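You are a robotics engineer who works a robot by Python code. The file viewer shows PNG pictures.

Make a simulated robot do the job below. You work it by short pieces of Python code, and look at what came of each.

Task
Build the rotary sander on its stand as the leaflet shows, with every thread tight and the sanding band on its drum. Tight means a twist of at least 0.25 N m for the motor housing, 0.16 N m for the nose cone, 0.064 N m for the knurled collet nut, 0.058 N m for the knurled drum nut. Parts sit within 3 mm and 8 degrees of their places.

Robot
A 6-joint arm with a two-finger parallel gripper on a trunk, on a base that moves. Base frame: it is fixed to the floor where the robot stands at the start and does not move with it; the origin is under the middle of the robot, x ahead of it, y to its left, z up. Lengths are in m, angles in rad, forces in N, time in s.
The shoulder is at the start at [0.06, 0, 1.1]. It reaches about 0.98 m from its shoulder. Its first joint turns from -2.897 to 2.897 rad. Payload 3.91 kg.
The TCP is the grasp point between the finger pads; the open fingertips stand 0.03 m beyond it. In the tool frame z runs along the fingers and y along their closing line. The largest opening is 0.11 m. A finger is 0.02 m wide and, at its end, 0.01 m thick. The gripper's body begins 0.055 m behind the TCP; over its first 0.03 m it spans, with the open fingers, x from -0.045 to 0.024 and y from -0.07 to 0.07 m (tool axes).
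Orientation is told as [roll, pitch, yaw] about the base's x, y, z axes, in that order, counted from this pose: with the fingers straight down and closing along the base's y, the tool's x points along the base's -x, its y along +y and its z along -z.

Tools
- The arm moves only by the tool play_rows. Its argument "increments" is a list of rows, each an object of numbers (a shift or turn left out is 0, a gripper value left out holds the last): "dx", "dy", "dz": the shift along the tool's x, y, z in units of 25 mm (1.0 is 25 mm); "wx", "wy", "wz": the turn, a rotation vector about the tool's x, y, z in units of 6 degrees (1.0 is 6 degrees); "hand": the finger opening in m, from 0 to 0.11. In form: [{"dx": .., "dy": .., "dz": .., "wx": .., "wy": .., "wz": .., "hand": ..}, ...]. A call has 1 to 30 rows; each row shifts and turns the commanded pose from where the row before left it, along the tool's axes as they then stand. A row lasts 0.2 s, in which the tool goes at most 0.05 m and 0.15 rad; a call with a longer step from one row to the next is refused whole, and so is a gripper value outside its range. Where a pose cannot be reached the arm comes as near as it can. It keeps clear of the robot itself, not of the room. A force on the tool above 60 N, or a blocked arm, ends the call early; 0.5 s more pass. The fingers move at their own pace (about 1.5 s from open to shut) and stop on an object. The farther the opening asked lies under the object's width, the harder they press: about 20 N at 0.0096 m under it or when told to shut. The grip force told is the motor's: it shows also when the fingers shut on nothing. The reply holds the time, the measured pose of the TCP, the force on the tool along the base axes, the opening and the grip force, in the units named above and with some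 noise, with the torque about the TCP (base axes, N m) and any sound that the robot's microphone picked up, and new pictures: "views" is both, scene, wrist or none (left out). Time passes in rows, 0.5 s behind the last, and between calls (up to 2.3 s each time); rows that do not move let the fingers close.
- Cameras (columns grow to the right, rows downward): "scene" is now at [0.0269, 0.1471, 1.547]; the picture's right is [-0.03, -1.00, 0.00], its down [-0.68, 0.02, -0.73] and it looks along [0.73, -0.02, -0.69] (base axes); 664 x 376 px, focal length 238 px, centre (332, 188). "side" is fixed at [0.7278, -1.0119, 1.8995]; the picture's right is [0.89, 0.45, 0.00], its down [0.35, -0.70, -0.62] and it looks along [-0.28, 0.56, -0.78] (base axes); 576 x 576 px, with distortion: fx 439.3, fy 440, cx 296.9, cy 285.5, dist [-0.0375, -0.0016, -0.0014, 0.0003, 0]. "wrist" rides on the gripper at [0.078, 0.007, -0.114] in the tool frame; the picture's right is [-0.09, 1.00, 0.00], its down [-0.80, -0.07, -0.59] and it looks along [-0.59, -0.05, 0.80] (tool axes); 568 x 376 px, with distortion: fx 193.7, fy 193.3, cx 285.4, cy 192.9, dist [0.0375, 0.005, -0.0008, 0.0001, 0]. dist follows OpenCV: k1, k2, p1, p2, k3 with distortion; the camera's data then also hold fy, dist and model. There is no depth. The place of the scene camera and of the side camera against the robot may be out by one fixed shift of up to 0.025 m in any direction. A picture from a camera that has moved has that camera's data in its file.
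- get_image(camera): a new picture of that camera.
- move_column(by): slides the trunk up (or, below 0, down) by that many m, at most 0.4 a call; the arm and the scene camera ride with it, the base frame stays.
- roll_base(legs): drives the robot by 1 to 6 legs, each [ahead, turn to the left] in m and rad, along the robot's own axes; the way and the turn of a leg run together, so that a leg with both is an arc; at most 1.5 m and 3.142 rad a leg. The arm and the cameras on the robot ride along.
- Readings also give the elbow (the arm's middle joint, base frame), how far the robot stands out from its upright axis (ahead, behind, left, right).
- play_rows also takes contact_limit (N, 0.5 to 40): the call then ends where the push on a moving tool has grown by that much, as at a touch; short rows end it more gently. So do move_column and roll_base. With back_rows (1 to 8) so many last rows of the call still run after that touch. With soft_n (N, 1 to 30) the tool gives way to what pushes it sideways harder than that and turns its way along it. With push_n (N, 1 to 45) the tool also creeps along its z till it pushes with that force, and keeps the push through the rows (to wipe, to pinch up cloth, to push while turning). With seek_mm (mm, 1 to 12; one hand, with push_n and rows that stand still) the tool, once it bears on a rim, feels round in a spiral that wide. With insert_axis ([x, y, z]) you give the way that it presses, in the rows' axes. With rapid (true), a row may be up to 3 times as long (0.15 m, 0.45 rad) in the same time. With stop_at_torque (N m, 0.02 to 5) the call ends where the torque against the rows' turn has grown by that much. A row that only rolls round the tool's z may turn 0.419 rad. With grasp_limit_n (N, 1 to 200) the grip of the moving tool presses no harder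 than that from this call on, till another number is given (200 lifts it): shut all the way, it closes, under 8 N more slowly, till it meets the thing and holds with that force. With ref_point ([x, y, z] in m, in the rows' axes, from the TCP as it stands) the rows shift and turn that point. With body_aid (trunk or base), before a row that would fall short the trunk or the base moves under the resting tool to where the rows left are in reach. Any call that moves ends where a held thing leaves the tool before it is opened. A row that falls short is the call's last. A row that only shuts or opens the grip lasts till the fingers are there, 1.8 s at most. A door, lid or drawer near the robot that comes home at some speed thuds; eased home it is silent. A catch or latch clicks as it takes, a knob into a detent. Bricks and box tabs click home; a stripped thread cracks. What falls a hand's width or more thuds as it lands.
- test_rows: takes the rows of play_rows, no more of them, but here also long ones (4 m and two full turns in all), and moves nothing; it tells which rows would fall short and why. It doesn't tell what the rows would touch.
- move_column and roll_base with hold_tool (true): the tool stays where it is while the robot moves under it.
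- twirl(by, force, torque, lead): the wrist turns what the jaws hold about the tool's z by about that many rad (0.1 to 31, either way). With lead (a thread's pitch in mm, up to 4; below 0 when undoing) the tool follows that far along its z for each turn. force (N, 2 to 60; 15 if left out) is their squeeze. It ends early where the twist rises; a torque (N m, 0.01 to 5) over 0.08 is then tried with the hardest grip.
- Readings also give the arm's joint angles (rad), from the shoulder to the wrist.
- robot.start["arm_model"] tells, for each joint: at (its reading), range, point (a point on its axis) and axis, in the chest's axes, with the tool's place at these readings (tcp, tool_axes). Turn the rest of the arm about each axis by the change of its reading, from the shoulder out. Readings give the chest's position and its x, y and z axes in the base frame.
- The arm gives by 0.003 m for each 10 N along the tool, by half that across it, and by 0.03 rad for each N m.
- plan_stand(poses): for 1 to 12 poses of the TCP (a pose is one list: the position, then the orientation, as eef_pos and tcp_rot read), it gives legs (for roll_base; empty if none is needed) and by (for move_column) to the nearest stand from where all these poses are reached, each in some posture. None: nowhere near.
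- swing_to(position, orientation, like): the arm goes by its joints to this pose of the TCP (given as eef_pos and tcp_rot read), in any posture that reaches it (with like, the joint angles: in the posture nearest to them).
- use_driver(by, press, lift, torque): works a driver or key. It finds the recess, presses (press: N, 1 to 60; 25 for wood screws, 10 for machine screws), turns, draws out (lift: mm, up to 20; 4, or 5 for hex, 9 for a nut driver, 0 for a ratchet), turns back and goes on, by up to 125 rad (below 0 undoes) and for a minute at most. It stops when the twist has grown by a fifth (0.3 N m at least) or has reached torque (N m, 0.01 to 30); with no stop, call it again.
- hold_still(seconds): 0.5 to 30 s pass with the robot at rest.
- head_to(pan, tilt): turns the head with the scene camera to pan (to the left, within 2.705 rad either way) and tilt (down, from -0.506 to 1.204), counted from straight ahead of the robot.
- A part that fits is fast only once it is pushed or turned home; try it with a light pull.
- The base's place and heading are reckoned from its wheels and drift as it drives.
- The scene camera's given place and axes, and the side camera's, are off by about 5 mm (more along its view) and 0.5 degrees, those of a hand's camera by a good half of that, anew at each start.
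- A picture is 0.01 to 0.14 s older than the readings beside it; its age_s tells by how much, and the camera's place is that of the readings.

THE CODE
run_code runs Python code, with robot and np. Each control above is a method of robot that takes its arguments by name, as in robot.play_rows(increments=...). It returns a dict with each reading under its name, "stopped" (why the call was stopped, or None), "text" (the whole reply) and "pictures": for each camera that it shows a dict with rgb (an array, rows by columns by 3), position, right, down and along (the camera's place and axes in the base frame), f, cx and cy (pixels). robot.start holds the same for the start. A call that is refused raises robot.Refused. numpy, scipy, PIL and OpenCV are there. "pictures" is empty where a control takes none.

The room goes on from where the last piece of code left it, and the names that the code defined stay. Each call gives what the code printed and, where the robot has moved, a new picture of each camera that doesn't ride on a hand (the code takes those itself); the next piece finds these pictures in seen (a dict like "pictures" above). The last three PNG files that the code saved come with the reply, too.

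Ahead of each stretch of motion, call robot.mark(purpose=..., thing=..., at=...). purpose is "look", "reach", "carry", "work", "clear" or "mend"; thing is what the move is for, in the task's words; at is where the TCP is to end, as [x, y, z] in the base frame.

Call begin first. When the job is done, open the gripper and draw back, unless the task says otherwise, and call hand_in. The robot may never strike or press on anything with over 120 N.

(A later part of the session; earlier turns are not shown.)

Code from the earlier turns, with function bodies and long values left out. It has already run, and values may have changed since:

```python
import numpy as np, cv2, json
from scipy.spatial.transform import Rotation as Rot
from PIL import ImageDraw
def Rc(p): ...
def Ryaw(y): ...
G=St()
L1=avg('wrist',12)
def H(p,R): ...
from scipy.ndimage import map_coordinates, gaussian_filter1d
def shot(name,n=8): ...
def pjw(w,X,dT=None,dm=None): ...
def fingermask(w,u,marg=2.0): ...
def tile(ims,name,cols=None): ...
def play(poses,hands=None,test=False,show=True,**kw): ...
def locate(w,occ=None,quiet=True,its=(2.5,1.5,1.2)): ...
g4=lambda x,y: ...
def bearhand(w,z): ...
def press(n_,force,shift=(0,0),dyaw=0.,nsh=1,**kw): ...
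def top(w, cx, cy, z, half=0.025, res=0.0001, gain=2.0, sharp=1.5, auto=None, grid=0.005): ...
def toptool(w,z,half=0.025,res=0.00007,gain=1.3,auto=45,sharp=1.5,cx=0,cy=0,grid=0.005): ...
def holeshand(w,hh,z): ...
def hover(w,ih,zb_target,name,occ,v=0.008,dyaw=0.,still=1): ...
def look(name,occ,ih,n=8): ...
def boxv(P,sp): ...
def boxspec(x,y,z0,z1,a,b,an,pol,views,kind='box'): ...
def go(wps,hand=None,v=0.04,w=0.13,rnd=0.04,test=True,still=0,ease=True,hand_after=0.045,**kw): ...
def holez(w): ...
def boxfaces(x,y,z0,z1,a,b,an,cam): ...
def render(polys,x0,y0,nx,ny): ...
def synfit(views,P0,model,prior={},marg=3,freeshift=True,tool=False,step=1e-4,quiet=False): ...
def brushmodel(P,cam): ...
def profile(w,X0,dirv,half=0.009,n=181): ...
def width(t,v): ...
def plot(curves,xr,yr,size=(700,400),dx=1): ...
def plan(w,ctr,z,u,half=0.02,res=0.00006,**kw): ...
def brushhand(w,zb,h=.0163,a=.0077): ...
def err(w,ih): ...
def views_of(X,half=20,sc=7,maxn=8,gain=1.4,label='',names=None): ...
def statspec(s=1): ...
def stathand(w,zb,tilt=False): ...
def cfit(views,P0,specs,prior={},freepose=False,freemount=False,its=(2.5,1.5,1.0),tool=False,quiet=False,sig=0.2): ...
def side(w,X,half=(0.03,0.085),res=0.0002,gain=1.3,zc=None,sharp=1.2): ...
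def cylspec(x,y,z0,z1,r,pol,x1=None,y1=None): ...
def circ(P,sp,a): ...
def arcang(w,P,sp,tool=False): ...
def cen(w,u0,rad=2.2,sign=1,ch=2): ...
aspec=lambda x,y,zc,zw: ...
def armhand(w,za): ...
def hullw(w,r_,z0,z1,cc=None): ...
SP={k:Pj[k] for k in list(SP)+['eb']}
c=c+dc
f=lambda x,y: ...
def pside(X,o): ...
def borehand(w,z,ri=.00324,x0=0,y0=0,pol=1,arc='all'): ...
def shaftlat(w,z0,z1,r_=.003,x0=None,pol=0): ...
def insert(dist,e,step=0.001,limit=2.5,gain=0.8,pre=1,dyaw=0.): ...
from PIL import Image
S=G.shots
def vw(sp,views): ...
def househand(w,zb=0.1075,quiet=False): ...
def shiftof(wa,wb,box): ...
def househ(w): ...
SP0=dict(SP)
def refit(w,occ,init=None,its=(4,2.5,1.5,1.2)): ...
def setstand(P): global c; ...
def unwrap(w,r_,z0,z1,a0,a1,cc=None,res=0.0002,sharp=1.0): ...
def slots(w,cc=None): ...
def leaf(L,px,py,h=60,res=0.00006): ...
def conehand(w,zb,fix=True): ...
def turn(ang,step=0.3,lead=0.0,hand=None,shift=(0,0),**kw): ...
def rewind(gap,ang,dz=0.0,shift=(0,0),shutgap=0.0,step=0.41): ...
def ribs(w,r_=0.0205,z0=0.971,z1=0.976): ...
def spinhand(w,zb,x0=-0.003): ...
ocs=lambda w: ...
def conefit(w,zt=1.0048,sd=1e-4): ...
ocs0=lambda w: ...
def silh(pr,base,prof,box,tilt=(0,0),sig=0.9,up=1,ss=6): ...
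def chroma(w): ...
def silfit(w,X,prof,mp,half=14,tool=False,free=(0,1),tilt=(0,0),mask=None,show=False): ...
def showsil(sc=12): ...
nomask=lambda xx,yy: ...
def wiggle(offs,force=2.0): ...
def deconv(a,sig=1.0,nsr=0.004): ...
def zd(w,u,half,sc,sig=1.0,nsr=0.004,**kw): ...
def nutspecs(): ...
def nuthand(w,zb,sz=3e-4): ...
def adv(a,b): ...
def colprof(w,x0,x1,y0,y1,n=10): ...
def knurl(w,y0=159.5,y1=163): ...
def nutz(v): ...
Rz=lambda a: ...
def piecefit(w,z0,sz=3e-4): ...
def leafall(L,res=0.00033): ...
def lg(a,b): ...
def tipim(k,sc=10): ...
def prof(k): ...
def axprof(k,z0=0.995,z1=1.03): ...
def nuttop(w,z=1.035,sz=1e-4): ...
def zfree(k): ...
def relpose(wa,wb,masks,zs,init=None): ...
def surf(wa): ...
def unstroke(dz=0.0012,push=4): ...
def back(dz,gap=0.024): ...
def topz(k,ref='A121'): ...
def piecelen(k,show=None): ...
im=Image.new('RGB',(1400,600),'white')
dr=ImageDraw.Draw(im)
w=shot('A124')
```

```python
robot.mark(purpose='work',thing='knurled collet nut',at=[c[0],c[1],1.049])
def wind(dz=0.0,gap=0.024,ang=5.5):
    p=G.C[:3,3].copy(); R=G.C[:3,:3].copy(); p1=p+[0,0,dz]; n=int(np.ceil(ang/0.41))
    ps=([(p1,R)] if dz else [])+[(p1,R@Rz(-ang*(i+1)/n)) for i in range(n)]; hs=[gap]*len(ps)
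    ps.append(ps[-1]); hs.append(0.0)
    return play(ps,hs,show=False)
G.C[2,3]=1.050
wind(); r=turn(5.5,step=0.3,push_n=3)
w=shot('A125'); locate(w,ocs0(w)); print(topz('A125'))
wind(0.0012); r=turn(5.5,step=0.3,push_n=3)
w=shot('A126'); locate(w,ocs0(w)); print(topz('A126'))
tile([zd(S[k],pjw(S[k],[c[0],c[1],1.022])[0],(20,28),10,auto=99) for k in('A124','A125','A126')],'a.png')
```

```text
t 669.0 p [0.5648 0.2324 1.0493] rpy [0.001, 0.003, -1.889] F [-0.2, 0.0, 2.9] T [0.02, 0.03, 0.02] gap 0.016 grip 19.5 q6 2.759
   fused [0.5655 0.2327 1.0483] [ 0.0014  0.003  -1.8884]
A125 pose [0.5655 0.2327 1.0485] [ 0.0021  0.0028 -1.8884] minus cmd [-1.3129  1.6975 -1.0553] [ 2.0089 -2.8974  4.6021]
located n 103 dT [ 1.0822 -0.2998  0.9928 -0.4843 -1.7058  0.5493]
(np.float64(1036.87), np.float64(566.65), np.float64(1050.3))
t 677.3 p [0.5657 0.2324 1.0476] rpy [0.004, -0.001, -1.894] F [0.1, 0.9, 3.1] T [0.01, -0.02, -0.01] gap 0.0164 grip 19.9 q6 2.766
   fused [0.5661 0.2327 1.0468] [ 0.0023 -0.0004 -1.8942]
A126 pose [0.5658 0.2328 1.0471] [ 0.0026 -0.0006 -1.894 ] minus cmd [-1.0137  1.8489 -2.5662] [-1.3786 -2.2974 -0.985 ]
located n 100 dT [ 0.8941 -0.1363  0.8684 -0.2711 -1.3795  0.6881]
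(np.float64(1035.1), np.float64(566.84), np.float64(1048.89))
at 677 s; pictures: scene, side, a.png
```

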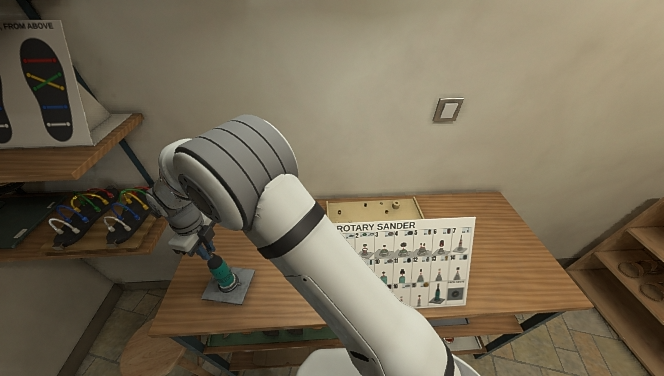

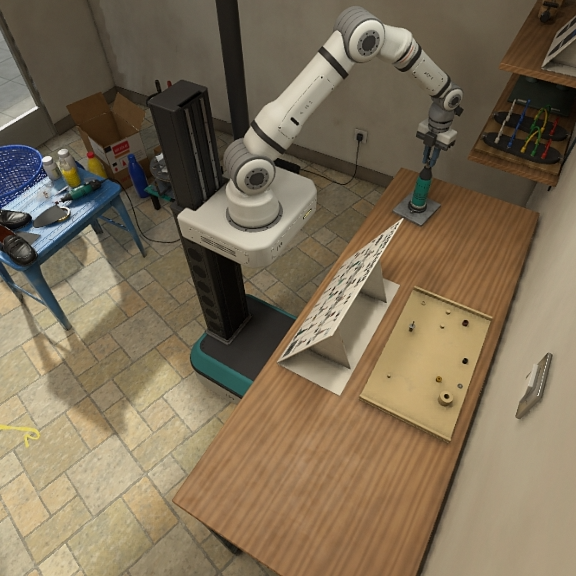

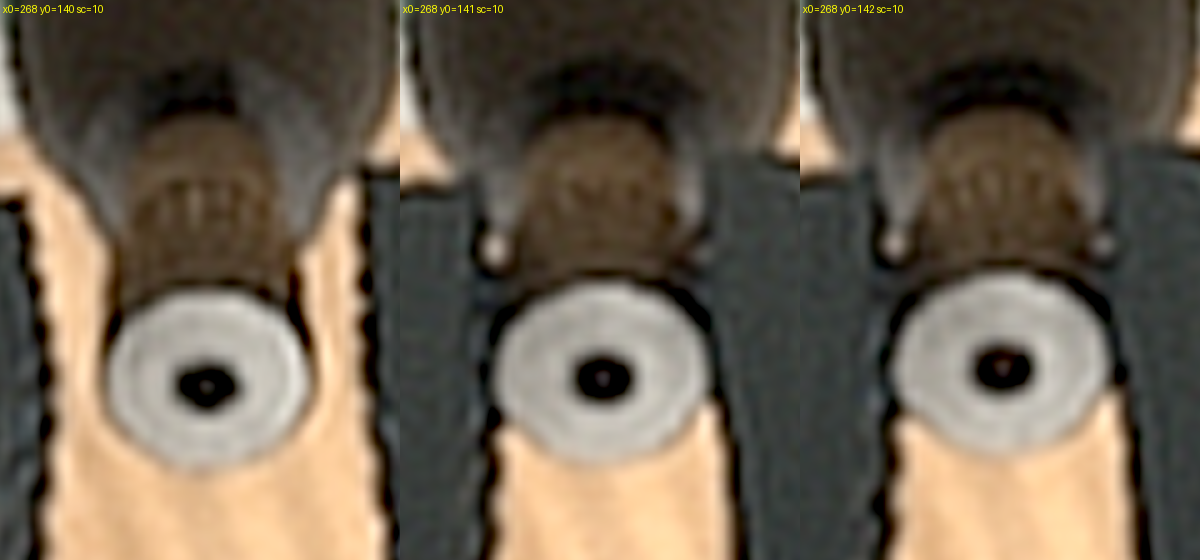

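```python
wind(0.0015); r=turn(5.5,step=0.3,push_n=3)
w=shot('A127'); locate(w,ocs0(w)); print(topz('A127'))
wind(0.0015); r=turn(5.5,step=0.3,push_n=3)
w=shot('A128'); locate(w,ocs0(w)); print(topz('A128'))
for k in('A121','A123','A124','A125','A126','A127','A128'): print(piecelen(k))
tile([zd(S[k],pjw(S[k],[c[0],c[1],1.022])[0],(20,28),10,auto=99) for k in('A126','A127','A128')],'a.png')
```

```text
t 685.6 p [0.5658 0.2319 1.049 ] rpy [0.002, 0.001, -1.9] F [-0.1, -0.6, 2.2] T [0.0, 0.01, 0.03] gap 0.0165 grip 20.0 q6 2.768
   fused [0.5665 0.2323 1.0477] [ 0.0011  0.0031 -1.9001]
A127 pose [0.5665 0.2323 1.0479] [ 0.0016  0.003  -1.8995] minus cmd [-0.2745  1.2946 -3.0348] [ 2.3583 -2.4363 -6.5124]
located n 106 dT [ 0.2731 -0.0767  1.0366 -0.1964 -0.3724  1.5952]
(np.float64(1034.24), np.float64(567.1), np.float64(1049.3))
t 694.1 p [0.5663 0.2323 1.0491] rpy [0.002, -0.002, -1.896] F [0.8, 0.6, 3.9] T [0.01, -0.02, 0.02] gap 0.0162 grip 20.3 q6 2.77
   fused [0.5666 0.233  1.0474] [ 0.0012 -0.0014 -1.8974]
A128 pose [0.5667 0.2328 1.0476] [ 0.0016 -0.0018 -1.8979] minus cmd [-0.1017  1.8035 -3.9244] [-2.2773 -0.9679 -4.9332]
located n 105 dT [ 0.3562 -0.0204  1.0185 -0.0756 -0.5296  0.5241]
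(np.float64(1034.06), np.float64(566.95), np.float64(1048.98))
('A121', array([-0.31, -0.12]), array([-1.44, -0.03]), 'top-bottom along view', np.float64(-0.34), '-> dz', np.float64(-0.53), 'lateral', np.float64(-1.09), np.float64(8.103), 9)
('A123', array([ 0.43, -0.44]), array([-0.8,  0.1]), 'top-bottom along view', np.float64(0.03), '-> dz', np.float64(0.05), 'lateral', np.float64(-1.35), np.float64(8.182), 9)
('A124', array([-0.75, -2.1 ]), array([-0.59,  0.12]), 'top-bottom along view', np.float64(2.12), '-> dz', np.float64(3.42), 'lateral', np.float64(-0.67), np.float64(8.315), 10)
('A125', array([-0.8 , -1.14]), array([-0.57,  0.15]), 'top-bottom along view', np.float64(1.29), '-> dz', np.float64(2.08), 'lateral', np.float64(-0.25), np.float64(8.152), 10)
('A126', array([-0.38,  0.07]), array([-0.01,  0.87]), 'top-bottom along view', np.float64(0.88), '-> dz', np.float64(1.38), 'lateral', np.float64(0.04), np.float64(8.052), 12)
('A127', array([-0.17, -0.06]), array([-0.13,  0.34]), 'top-bottom along view', np.float64(0.39), '-> dz', np.float64(0.63), 'lateral', np.float64(-0.12), np.float64(8.115), 12)
('A128', array([0.15, 0.4 ]), array([0.12, 0.3 ]), 'top-bottom along view', np.float64(-0.1), '-> dz', np.float64(-0.16), 'lateral', np.float64(0.0), np.float64(8.01), 11)
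at 694 s; pictures: scene, side, a.png
```

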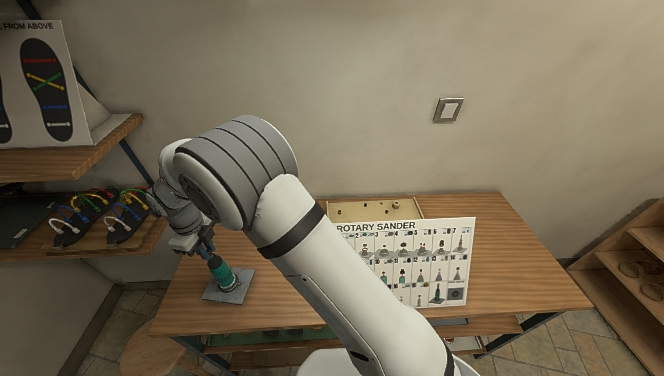

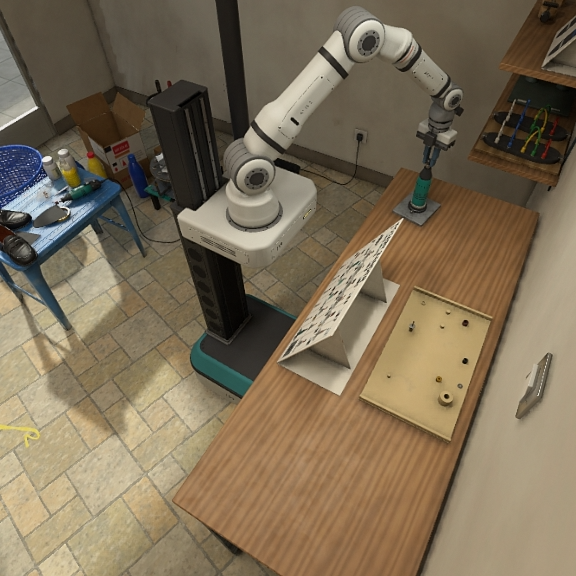

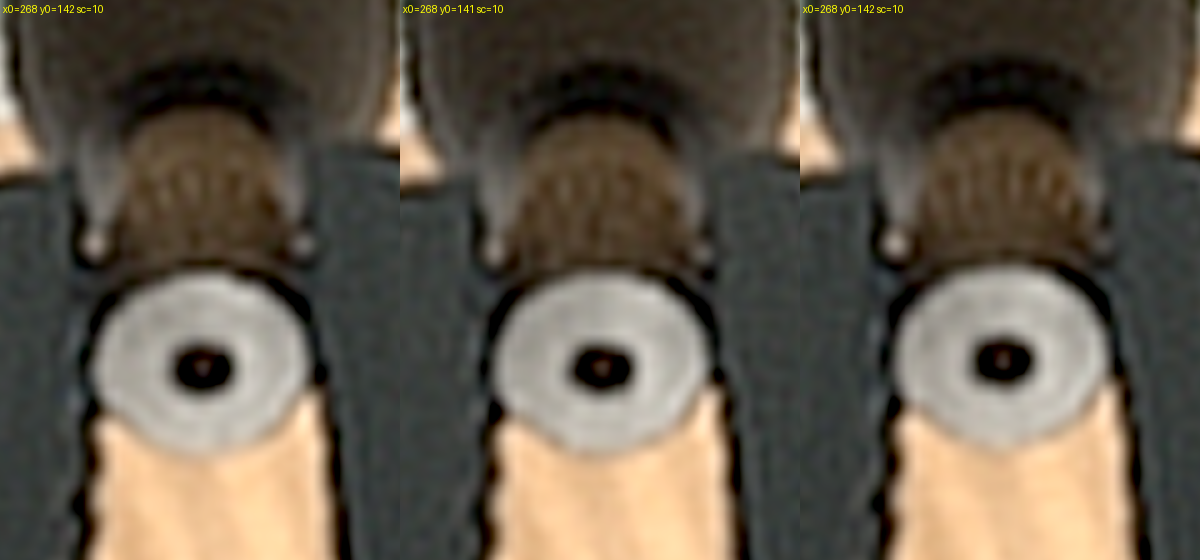

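```python
G.C[2,3]=1.0462
p=G.C[:3,3].copy(); R=G.C[:3,:3].copy(); p1=np.r_[p[:2],1.069]
ps=[(p+[0,0,0.001],R)]+[(p+(p1-p)*f,R@Rz(-a)) for f,a in((0.35,0.14),(0.75,0.28),(1,0.42))]+[(p1,R@Rz(-0.42-5.08*(i+1)/13)) for i in range(13)]
hs=[0.024]*5+[0.006]*12
r=play(ps,hs)
w=shot('A129'); locate(w,ocs0(w)); print('err',err(w,[0,0,0.03]))
zd(w,(287,165),(24,30),10,auto=99).save('a.png')
```

```text
t 697.9 p [0.5665 0.2324 1.0689] rpy [0.005, -0.004, -2.671] F [-0.2, 1.1, -0.9] T [-0.04, -0.01, 0.01] gap 0.0067 grip 0.0 q6 -2.737
   fused [0.5662 0.2333 1.0686] [ 0.0047 -0.0036 -2.6712]
A129 pose [0.566  0.2335 1.0685] [ 0.0052 -0.0036 -2.6713] minus cmd [-0.8461  2.4712 -0.4892] [-6.2576  0.837   4.8587]
located n 111 dT [ 0.3954 -0.4558  1.4236 -0.9801 -0.6124 -0.5823]
err (array([-0.0008,  0.0004]), np.float64(1.0399351909802017))
at 698 s; pictures: scene, side, a.png
```

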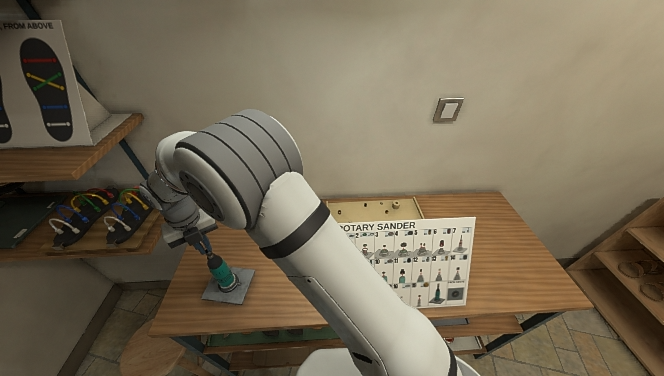

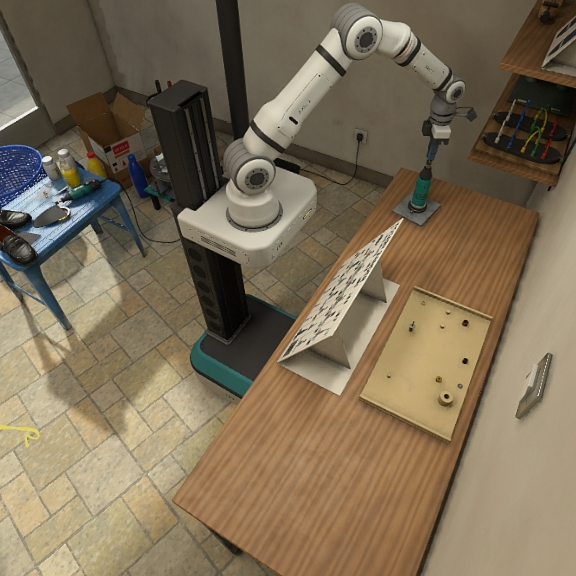

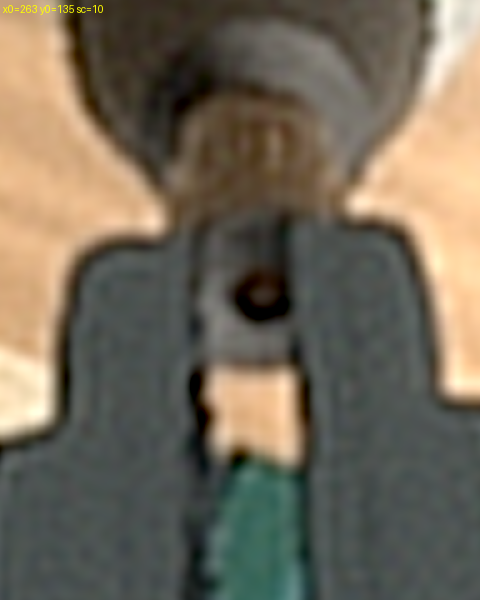

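```python
r=insert(0.006,(-0.0008,0.0004),step=0.001,limit=2,gain=1.0)
r=turn(3.5,step=0.2,push_n=20)
w=shot('A130'); locate(w,ocs0(w)); print('err',err(w,[0,0,0.03]))
zd(w,(287,165),(24,30),10,auto=99).save('a.png')
```

```text
t 699.9 p [0.5656 0.2313 1.0657] rpy [0.007, -0.003, -2.677] F [0.0, 0.2, 0.7] T [0.01, -0.01, 0.0] gap 0.0067 grip 0.0 q6 -2.735
   >> stopped in row 7: the force on the tool changed by as much as was asked; the commanded pose now lies on the row's line, as far along as the tool got
   fused [0.5668 0.2318 1.0641] [ 0.0054 -0.0032 -2.6772]
t 704.0 p [0.5681 0.2304 1.0652] rpy [0.0, -0.008, 0.109] F [0.9, -4.0, 18.2] T [-0.04, -0.01, 0.02] gap 0.0067 grip 0.7 q6 0.759
   fused [0.5687 0.23   1.0651] [ 0.0021 -0.0076  0.1101]
A130 pose [0.5683 0.2303 1.0651] [ 0.0029 -0.0076  0.1101] minus cmd [ 0.6657 -0.289  -0.4112] [ 3.7277 -7.2371  3.1226]
located n 117 dT [-0.8889 -0.0614  0.6785 -0.1796  1.3691 -0.2926]
err (array([ 0.0004, -0.002 ]), np.float64(1.0357575585673255))
at 704 s; pictures: scene, side, a.png
```

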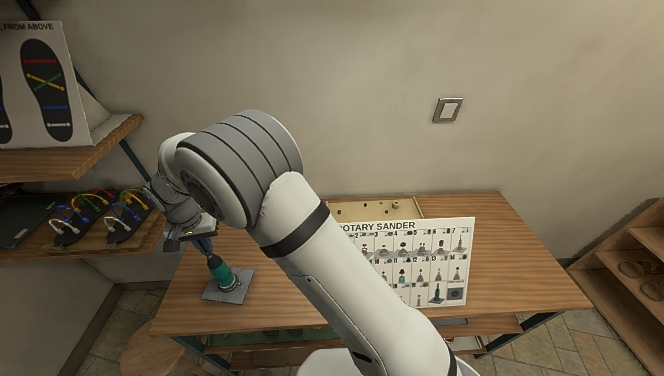

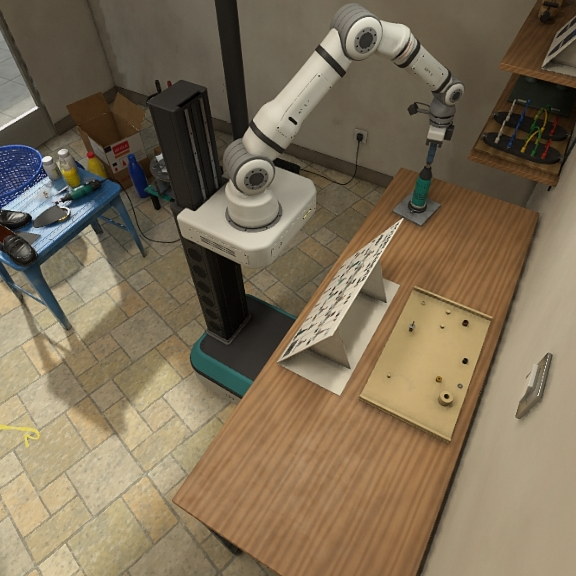

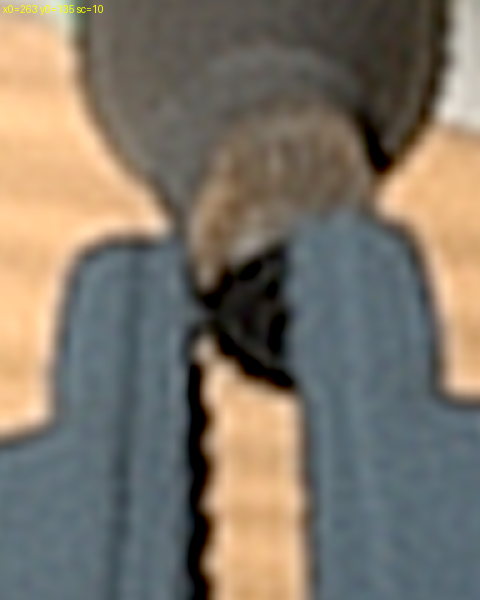

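```python
r=press(6,1.0)
G.C[2,3]=1.065; p=G.C[:3,3].copy(); R=G.C[:3,:3].copy(); p1=p+[0,0,0.004]
r=play([(p1,R),(p1,R),(p1,R)],[None,0.0102,0.0102])
w=shot('A131'); locate(w,ocs0(w)); print('err',err(w,[0,0,0.03]))
Pr=refit(dict(w),ocs0(w)); print((np.array([Pr['sx'],Pr['sy']])-[SP['sx'],SP['sy']])*1e3,np.degrees(Pr['psi']-SP0['psi']))
Qn=nuttop(w,1.0355)
zd(w,(287,165),(24,30),10,auto=99).save('a.png')
```

```text
t 705.3 p [0.5675 0.2326 1.0658] rpy [0.001, -0.004, 0.11] F [0.23, -1.32, 4.36] T [-0.02, -0.01, 0.01] gap 0.0065 grip 0.1 q6 0.757
   fused [0.5673 0.2327 1.0658] [ 0.002  -0.0036  0.1112]
t 706.0 p [0.5672 0.2316 1.0688] rpy [0.001, -0.004, 0.11] F [-0.03, -0.1, 0.09] T [-0.03, 0.03, 0.02] gap 0.0106 grip 0.1 q6 0.757
   fused [0.5671 0.2317 1.069 ] [ 0.0019 -0.0035  0.1106]
A131 pose [0.5671 0.2314 1.069 ] [ 0.002  -0.0036  0.1103] minus cmd [-0.5132  0.8213  0.0165] [ 2.3551 -3.4009  3.2628]
located n 117 dT [ 0.213  -0.153   0.3867 -0.3019 -0.4365 -0.7173]
err (array([ 0.0003, -0.0011]), np.float64(1.039403573974096))
fit n 117 mad px 0.229 sx=566.73(0.08) sy=232.39(0.08) psi=-241.65(1.66)
[-0.0063  0.0297] -25.29018869672362
fit n 10 mad px 0.124 x=566.26(0.17) y=232.17(0.32) zt=1035.50(0.10) rt=8.38(0.10) ri=2.15(0.24)
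at 706 s; pictures: scene, side, a.png
```

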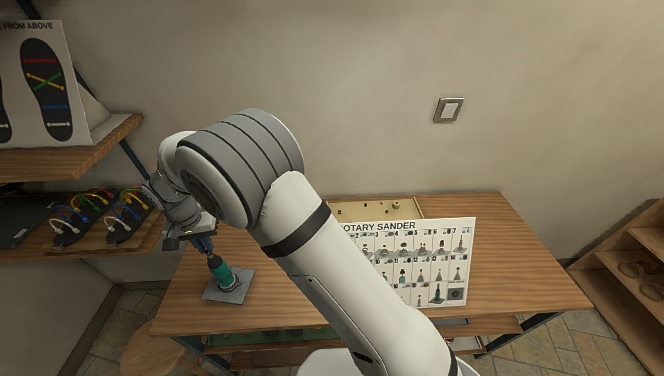

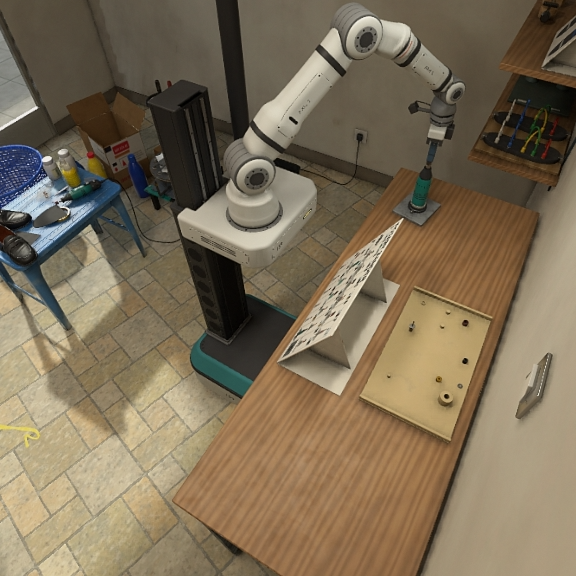

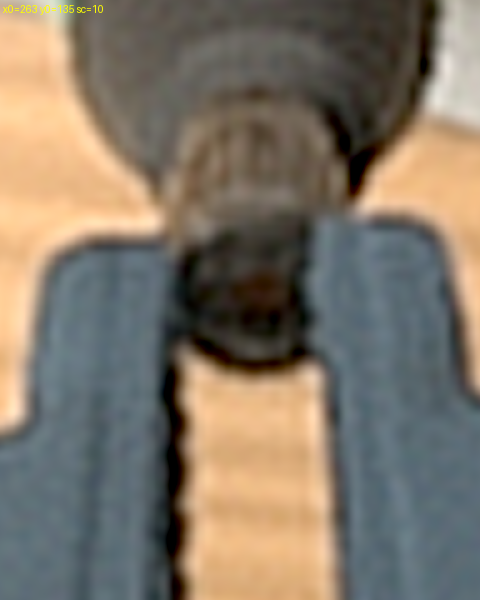

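```python
p=G.C[:3,3]+[0.0,0.0012,0]; R=Rot.from_rotvec([-0.011,0.013,0]).as_matrix()@G.C[:3,:3]
r=play([(p,R)]+[(p-[0,0,0.001*(i+1)],R) for i in range(7)],contact_limit=2)
r=press(12,44)
w=shot('A132'); locate(w,ocs0(w)); print('err',err(w,[0,0,0.03]))
zd(w,(287,165),(24,30),10,auto=99).save('a.png')
```

```text
t 707.9 p [0.5655 0.2328 1.0653] rpy [-0.009, 0.015, 0.111] F [0.0, 0.7, -0.1] T [0.03, -0.01, 0.0] gap 0.0106 grip 0.2 q6 0.756
   >> stopped in row 7: the force on the tool changed by as much as was asked; the commanded pose now lies on the row's line, as far along as the tool got
   fused [0.5663 0.2333 1.0652] [-0.0093  0.0145  0.1107]
t 710.5 p [0.5666 0.2339 1.0644] rpy [0.0, 0.002, 0.11] F [-0.07, 0.19, 36.28] T [-0.06, -0.04, -0.01] gap 0.0107 grip 0.4 q6 0.759
   fused [0.5673 0.2334 1.0644] [0.0005 0.001  0.1093]
A132 pose [0.567  0.234  1.0647] [0.0006 0.0006 0.1095] minus cmd [-0.5936  2.1515  0.2958] [ 11.5113 -12.2964   2.4668]
located n 119 dT [ 0.0856  0.3787  0.7391  0.6247 -0.2235 -0.5035]
err (array([-0.0001,  0.002 ]), np.float64(1.0353894577790874))
at 711 s; pictures: scene, side, a.png
```

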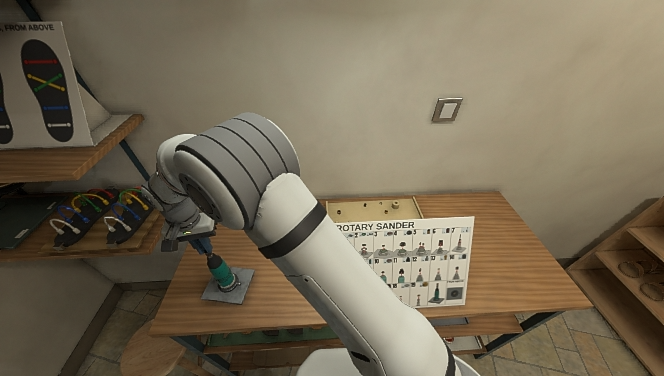

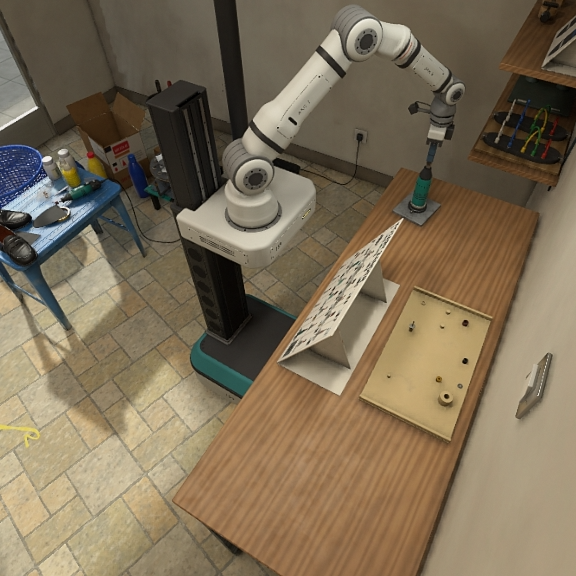

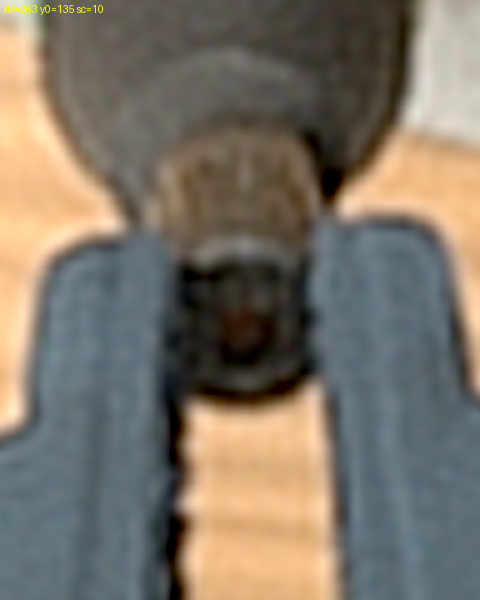

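```python
r=turn(0.72,step=0.06,push_n=44,stop_at_torque=0.09)
print(r['text'])
w=shot('A133'); locate(w,ocs0(w)); print('err',err(w,[0,0,0.03]))
tile([zd(S[k],(287,165),(24,30),10,auto=99) for k in('A132','A133')],'a.png')
```

```text
t 713.5 p [0.5684 0.2366 1.0653] rpy [-0.002, -0.004, -0.2] F [0.8, 0.1, 5.4] T [-0.02, 0.05, 0.03] gap 0.0098 grip 0.2 q6 1.072
   >> stopped in row 7: the torque grew by the amount asked; the commanded pose is now the measured one
   fused [0.5688 0.2357 1.0655] [-0.0016 -0.0031 -0.1995]
time: 713.5
eef_pos: [0.5684, 0.2366, 1.0653]
tcp_rot: [-0.002, -0.004, -0.2]
wrist_force: [0.8, 0.1, 5.4]
ft_torque: [-0.02, 0.05, 0.03]
finger_gap: 0.0098
grip_force: 0.2
joint angles: [-0.944, 0.7, 0.0, 1.527, -0.005, 0.916, 1.072]
elbow: [0.3667, -0.0043, 1.4643]
joints allow a turn about the tool's z of: [1.92, -4.014]
trunk travel left (down, up): [-0.61, 0.0]
robot x, y, heading: [0.1195, -0.2194, -0.075]
stands out: [0.47, 0.26, 0.546, 0.263]
chest position: [0.1188, -0.2206, 1.1842]
chest axes: [[0.9973, -0.0741, 0.0006], [0.0741, 0.9973, 0.0007], [-0.0006, -0.0006, 1.0]]
head pan, tilt: [-0.028, 0.754]
stopped in row 7: the torque grew by the amount asked; the commanded pose is now the measured one
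A133 pose [0.5684 0.2356 1.0655] [-0.0018 -0.0031 -0.1996] minus cmd [-0.7021  1.4947  0.0318] [-2.3304 -2.6808 -0.0498]
located n 124 dT [-0.0467 -0.1187  0.5059 -0.1662 -0.0708 -0.4653]
err (array([0.0013, 0.003 ]), np.float64(1.0360000523543522))
at 713 s; pictures: scene, side, a.png
```

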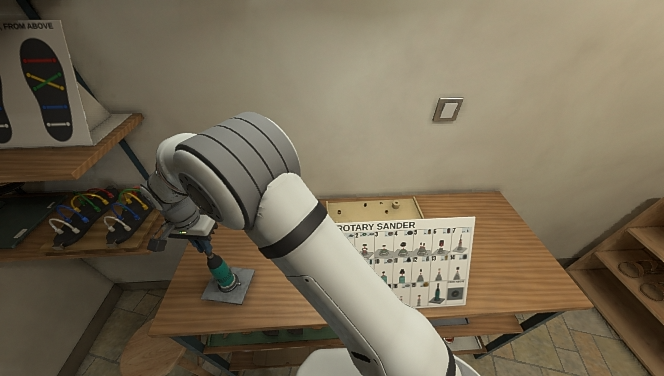

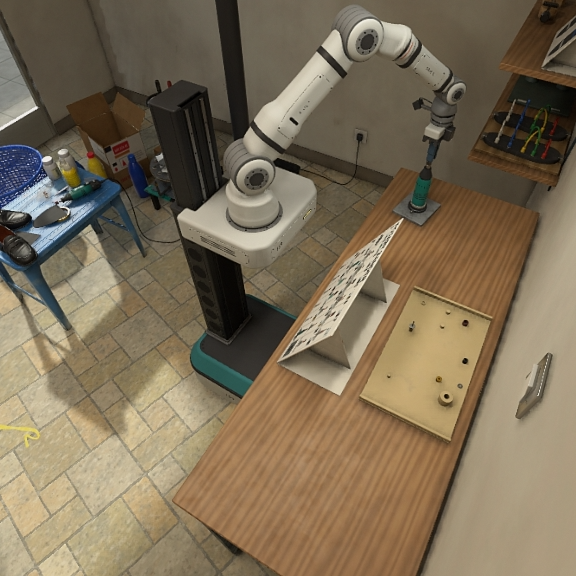

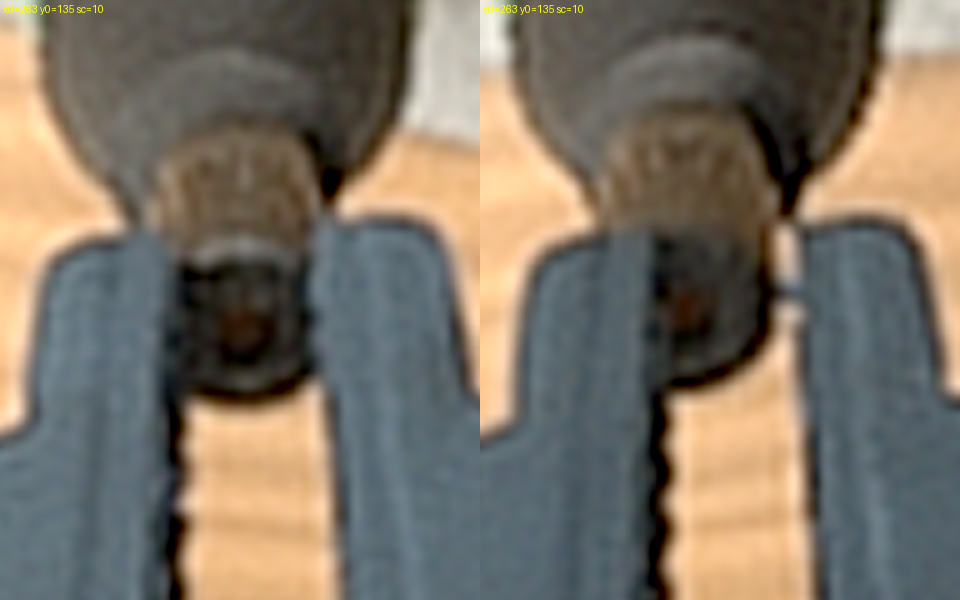

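```python
G.C=H(np.array([0.5684,0.2356,1.0655]),Rot.from_rotvec([-0.0023,-0.0027,0]).as_matrix()@Ryaw(-0.1996))
p=G.C[:3,3].copy(); R1=Rot.from_rotvec([-0.011,0.012,0]).as_matrix()@Ryaw(-0.1996)
q=np.array([0.5668,0.2326,1.069])
r=play([(p+[0,0,0.0035],G.C[:3,:3].copy()),(q,R1),(q,R1),(q,R1)])
w=shot('A134'); locate(w,ocs0(w)); print('err',err(w,[0,0,0.03])); Qn=nuttop(w,1.0358)
zd(w,(287,165),(24,30),10,auto=99).save('a.png')
```

```text
t 714.4 p [0.5667 0.2338 1.0664] rpy [-0.015, 0.016, -0.196] F [0.18, -0.09, 0.13] T [0.01, 0.02, 0.02] gap 0.0099 grip 0.0 q6 1.059
   fused [0.5681 0.2335 1.0659] [-0.0151  0.0163 -0.1975]
A134 pose [0.5677 0.2335 1.0661] [-0.0149  0.0161 -0.1978] minus cmd [ 0.935   0.9076 -2.9349] [-0.4267  6.753   1.878 ]
located n 124 dT [ 0.0636 -0.0529  1.2417 -0.0675 -0.2163 -0.9725]
err (array([0.0001, 0.0007]), np.float64(1.0373139688659756))
fit n 9 mad px 0.084 x=565.84(0.17) y=231.93(0.34) zt=1035.80(0.10) rt=8.39(0.10) ri=2.15(0.25)
at 714 s; pictures: scene, side, a.png
```

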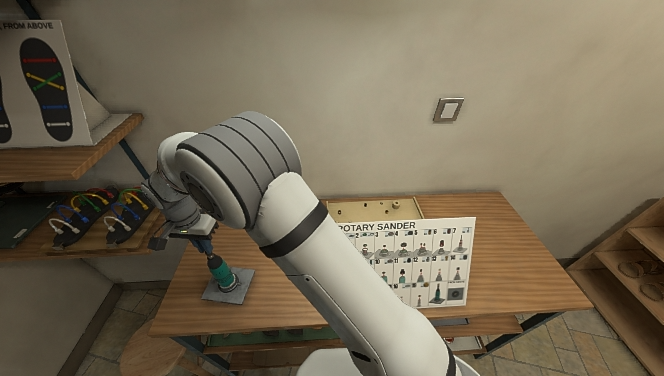

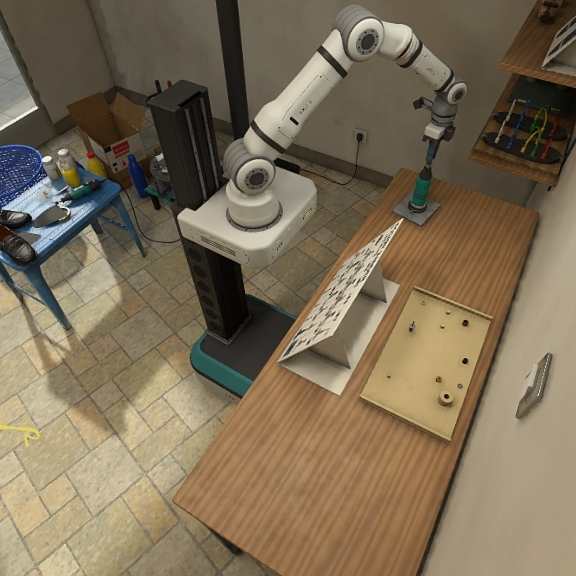

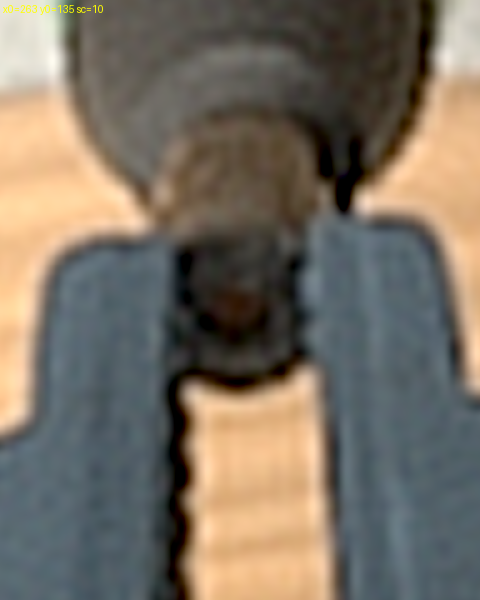

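```python
p=G.C[:3,3]+[-0.0006,-0.0015,0]; R=G.C[:3,:3].copy()
r=play([(p,R),(p,R),(p-[0,0,0.001],R)],show=False)
r=press(12,44)
w=shot('A135'); locate(w,ocs0(w)); print('err',err(w,[0,0,0.03]))
tile([zd(S[k],(287,165),(24,30),10,auto=99) for k in('A135',)],'a.png')
```

```text
t 717.8 p [0.566  0.2332 1.0648] rpy [0.004, 0.006, -0.199] F [0.17, 0.48, 35.76] T [0.05, -0.04, 0.0] gap 0.0099 grip 0.1 q6 1.059
   fused [0.5673 0.2327 1.0652] [ 0.0036  0.0057 -0.1987]
A135 pose [0.5669 0.2328 1.0652] [ 0.0037  0.0054 -0.1991] minus cmd [ 0.6892  1.688  -2.4668] [15.7181 -7.4316  0.4208]
located n 124 dT [-0.0656 -0.2936  0.4424 -0.5043 -0.0097 -0.5982]
err (array([-0.0004,  0.0002]), np.float64(1.0356534032554783))
at 718 s; pictures: scene, side, a.png
```

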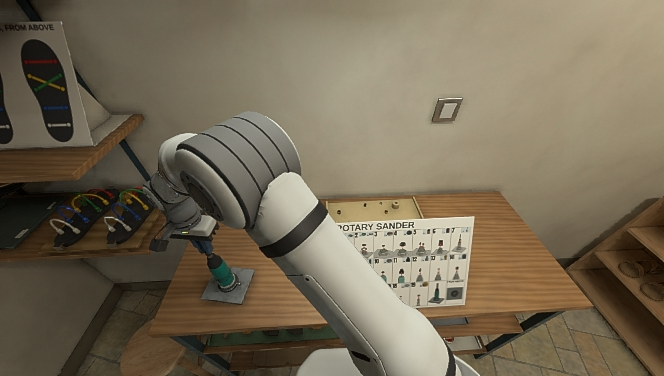

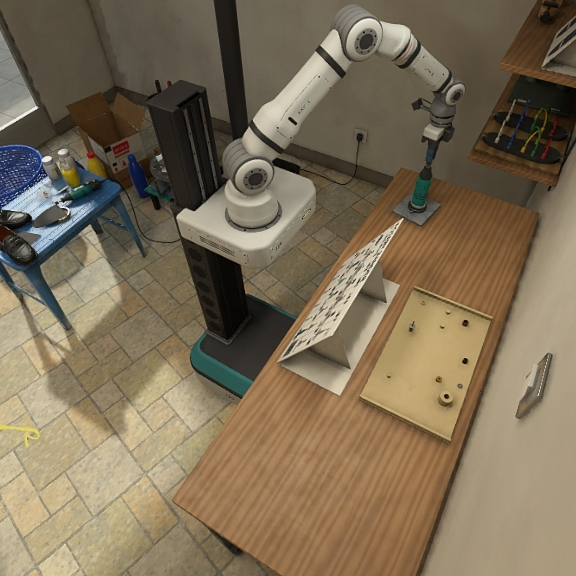

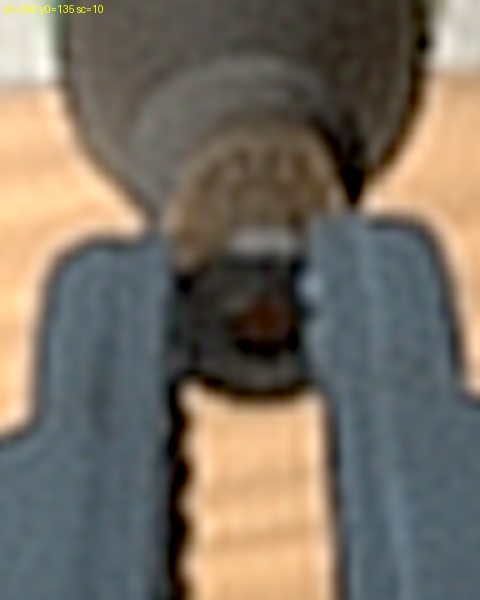

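```python
r=turn(0.2,step=0.067,push_n=44)
w=shot('A136'); locate(w,ocs0(w)); print('err',err(w,[0,0,0.03]))
print(shiftof(S['A135'],S['A136'],(284,149,294,158)),shiftof(S['A135'],S['A136'],(283,160,292,176)))
tile([zd(S[k],(287,162),(18,24),14,auto=97) for k in('A135','A136')],'a.png')
```

```text
t 718.8 p [0.5658 0.2336 1.0648] rpy [0.002, 0.002, -0.392] F [-0.2, 0.3, 43.5] T [0.0, 0.0, 0.01] gap 0.0098 grip 0.3 q6 1.255
   fused [0.567  0.2335 1.0655] [ 0.0047  0.0025 -0.3916]
A136 pose [0.5667 0.2332 1.0653] [ 0.0047  0.0024 -0.3918] minus cmd [ 0.5283  2.1113 -2.7361] [ 16.3055 -11.5111   7.7131]
located n 121 dT [-0.2142 -0.3014  0.5357 -0.4152  0.1597 -0.9862]
err (array([-0.0006,  0.0007]), np.float64(1.0357914711500777))
[-0.33  0.63  1.14] [0.16 0.23 1.04]
at 719 s; pictures: scene, side, a.png
```

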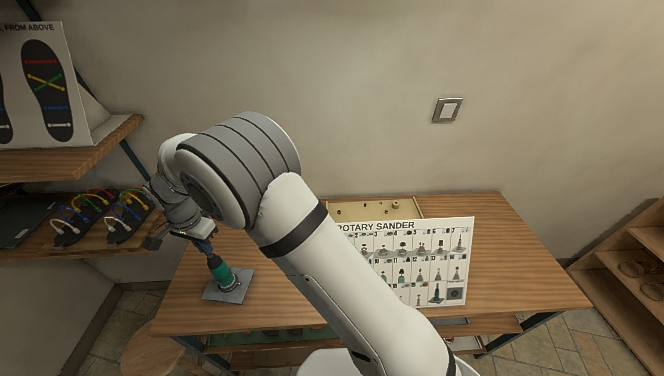

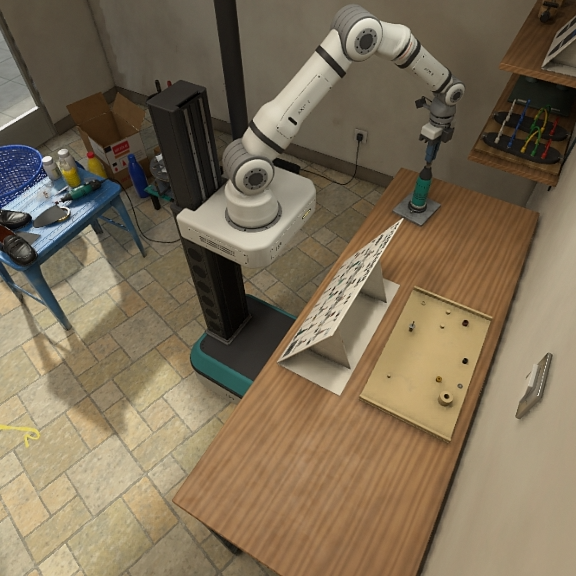

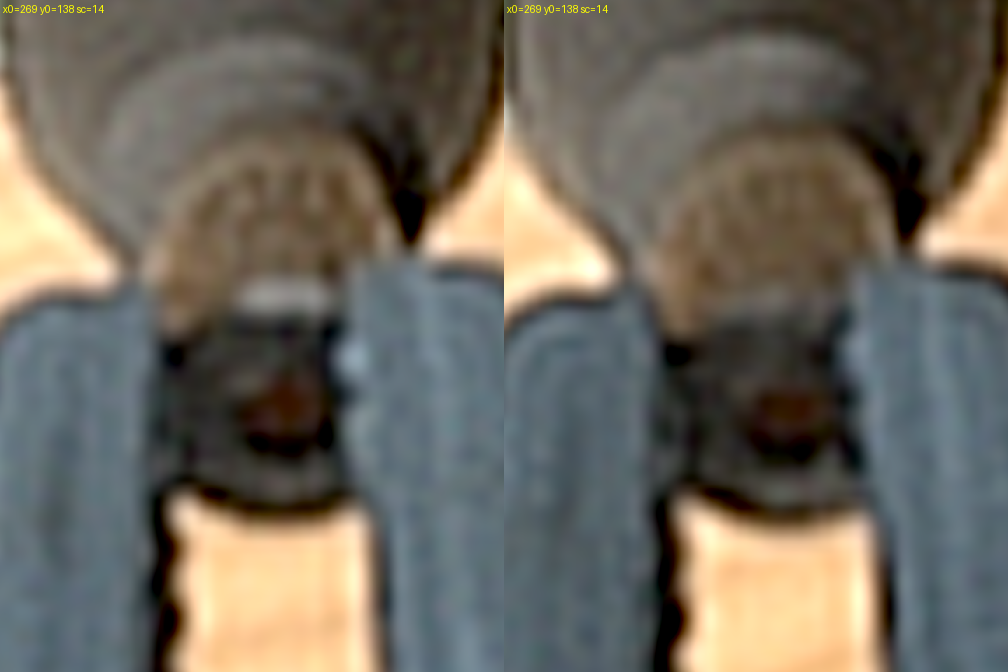

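```python
r=turn(0.48,step=0.06,push_n=44,stop_at_torque=0.08)
w=shot('A137'); locate(w,ocs0(w)); print('err',err(w,[0,0,0.03]))
tile([zd(S[k],(287,162),(18,24),14,auto=97) for k in('A136','A137')],'a.png')
```

```text
t 719.9 p [0.5687 0.234  1.0658] rpy [0.008, -0.001, -0.443] F [1.8, 1.3, 4.8] T [-0.05, -0.05, 0.02] gap 0.0097 grip 0.0 q6 1.309
   >> stopped in row 3: the torque grew by the amount asked; the commanded pose is now the measured one
   fused [0.5688 0.2339 1.0655] [ 0.008  -0.001  -0.4426]
A137 pose [0.569  0.2338 1.0656] [ 0.0081 -0.0011 -0.4427] minus cmd [ 0.9844  2.3708 -2.4964] [ 6.8975 -4.4726 -0.1336]
located n 118 dT [-0.3323 -0.0095  0.5397  0.0672  0.3647 -0.8534]
err (array([0.0016, 0.0017]), np.float64(1.0360976767954067))
at 720 s; pictures: scene, side, a.png
```

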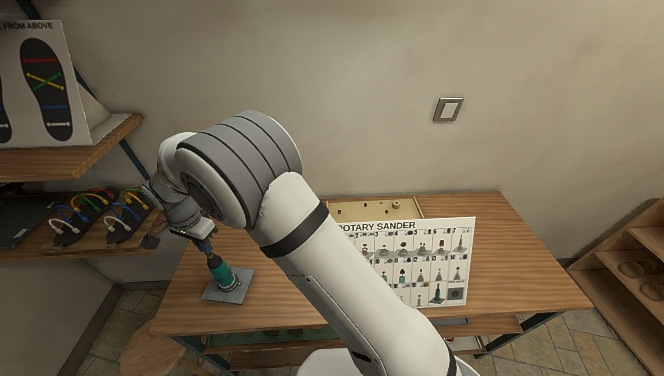

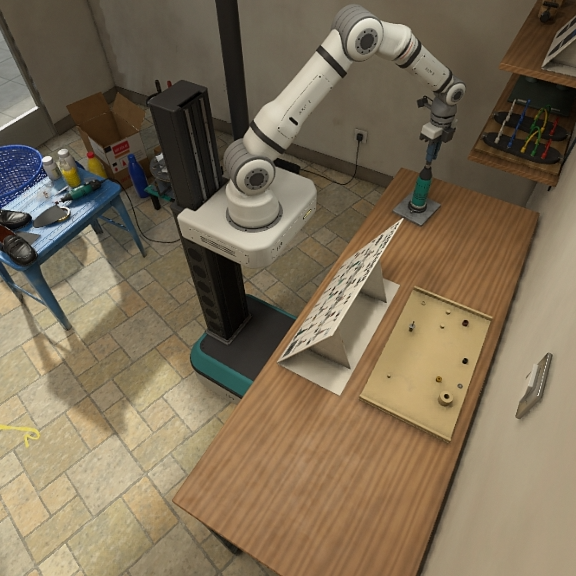

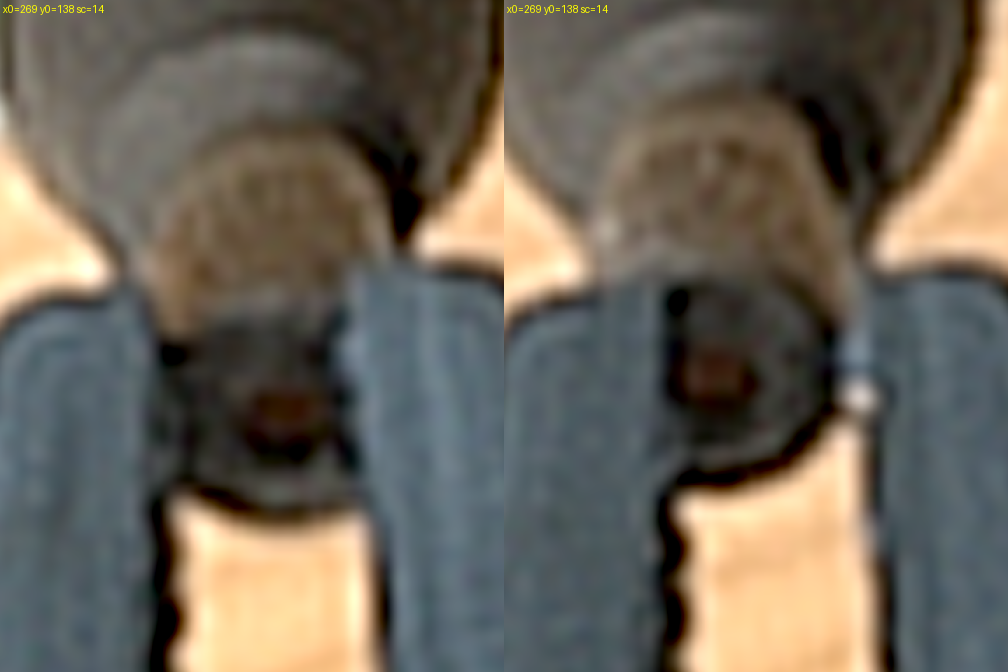

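```python
def best(X,n=6,pref='TB',maxang=90):
    cands=[]
    for nm,w_ in S.items():
        if nm[0] in pref:
            cc=(np.array(X)-w_['position'])@Rc(w_)
            if cc[2]>0.03 and abs(cc[0]/cc[2])<1.35 and abs(cc[1]/cc[2])<.9 and fingermask(w_,pjw(w_,X),0)[0]:
                d=np.array(X)-w_['position']; cands.append((round(float(cc[2]),3),nm,round(float(np.degrees(np.arctan2(np.hypot(*d[:2]),-d[2])))),round(float(np.degrees(np.arctan2(d[1],d[0]))))))
    cands.sort(); return cands[:n]
X=[0.704,-0.273,0.85]; cs_=best(X,40); print(cs_)
ims=[]
for d_,n,a_,b_ in cs_[:12]:
    v=dict(S[n]); v['rgbf']=deconv(v['rgbf'],1.0,0.01)
    im=side(v,X,half=(0.016,0.04),res=0.00016,sharp=0); ImageDraw.Draw(im).text((120,3),f'{n} {a_}',fill='yellow'); ims.append(im)
tile(ims,'a.png',6)
tile([leaf(L1,238*1.1,680*1.1,35,0.00005),leaf(L1,185*1.1,800*1.1,45,0.00006),leaf(L1,353*1.1,810*1.1,45,0.00006)],'b.png')
```

```text
[(0.093, 'B9', 28, 97), (0.115, 'B8', 25, 97), (0.12, 'B13', 16, -168), (0.126, 'B4', 45, -75), (0.13, 'B12', 15, -166), (0.13, 'B2', 41, -73), (0.137, 'B3', 41, -74), (0.147, 'B1', 38, -73), (0.147, 'B10', 28, 15), (0.149, 'B11', 27, 16), (0.174, 'B19', 43, 110), (0.187, 'B20', 59, 78), (0.19, 'B16', 49, 94), (0.206, 'B23', 29, 58), (0.207, 'B24', 29, 59), (0.214, 'T2', 1, 146), (0.217, 'B18', 37, 110), (0.245, 'B22', 24, 59), (0.268, 'T1', 23, 84)]
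at 720 s; pictures: a.png, b.png
```

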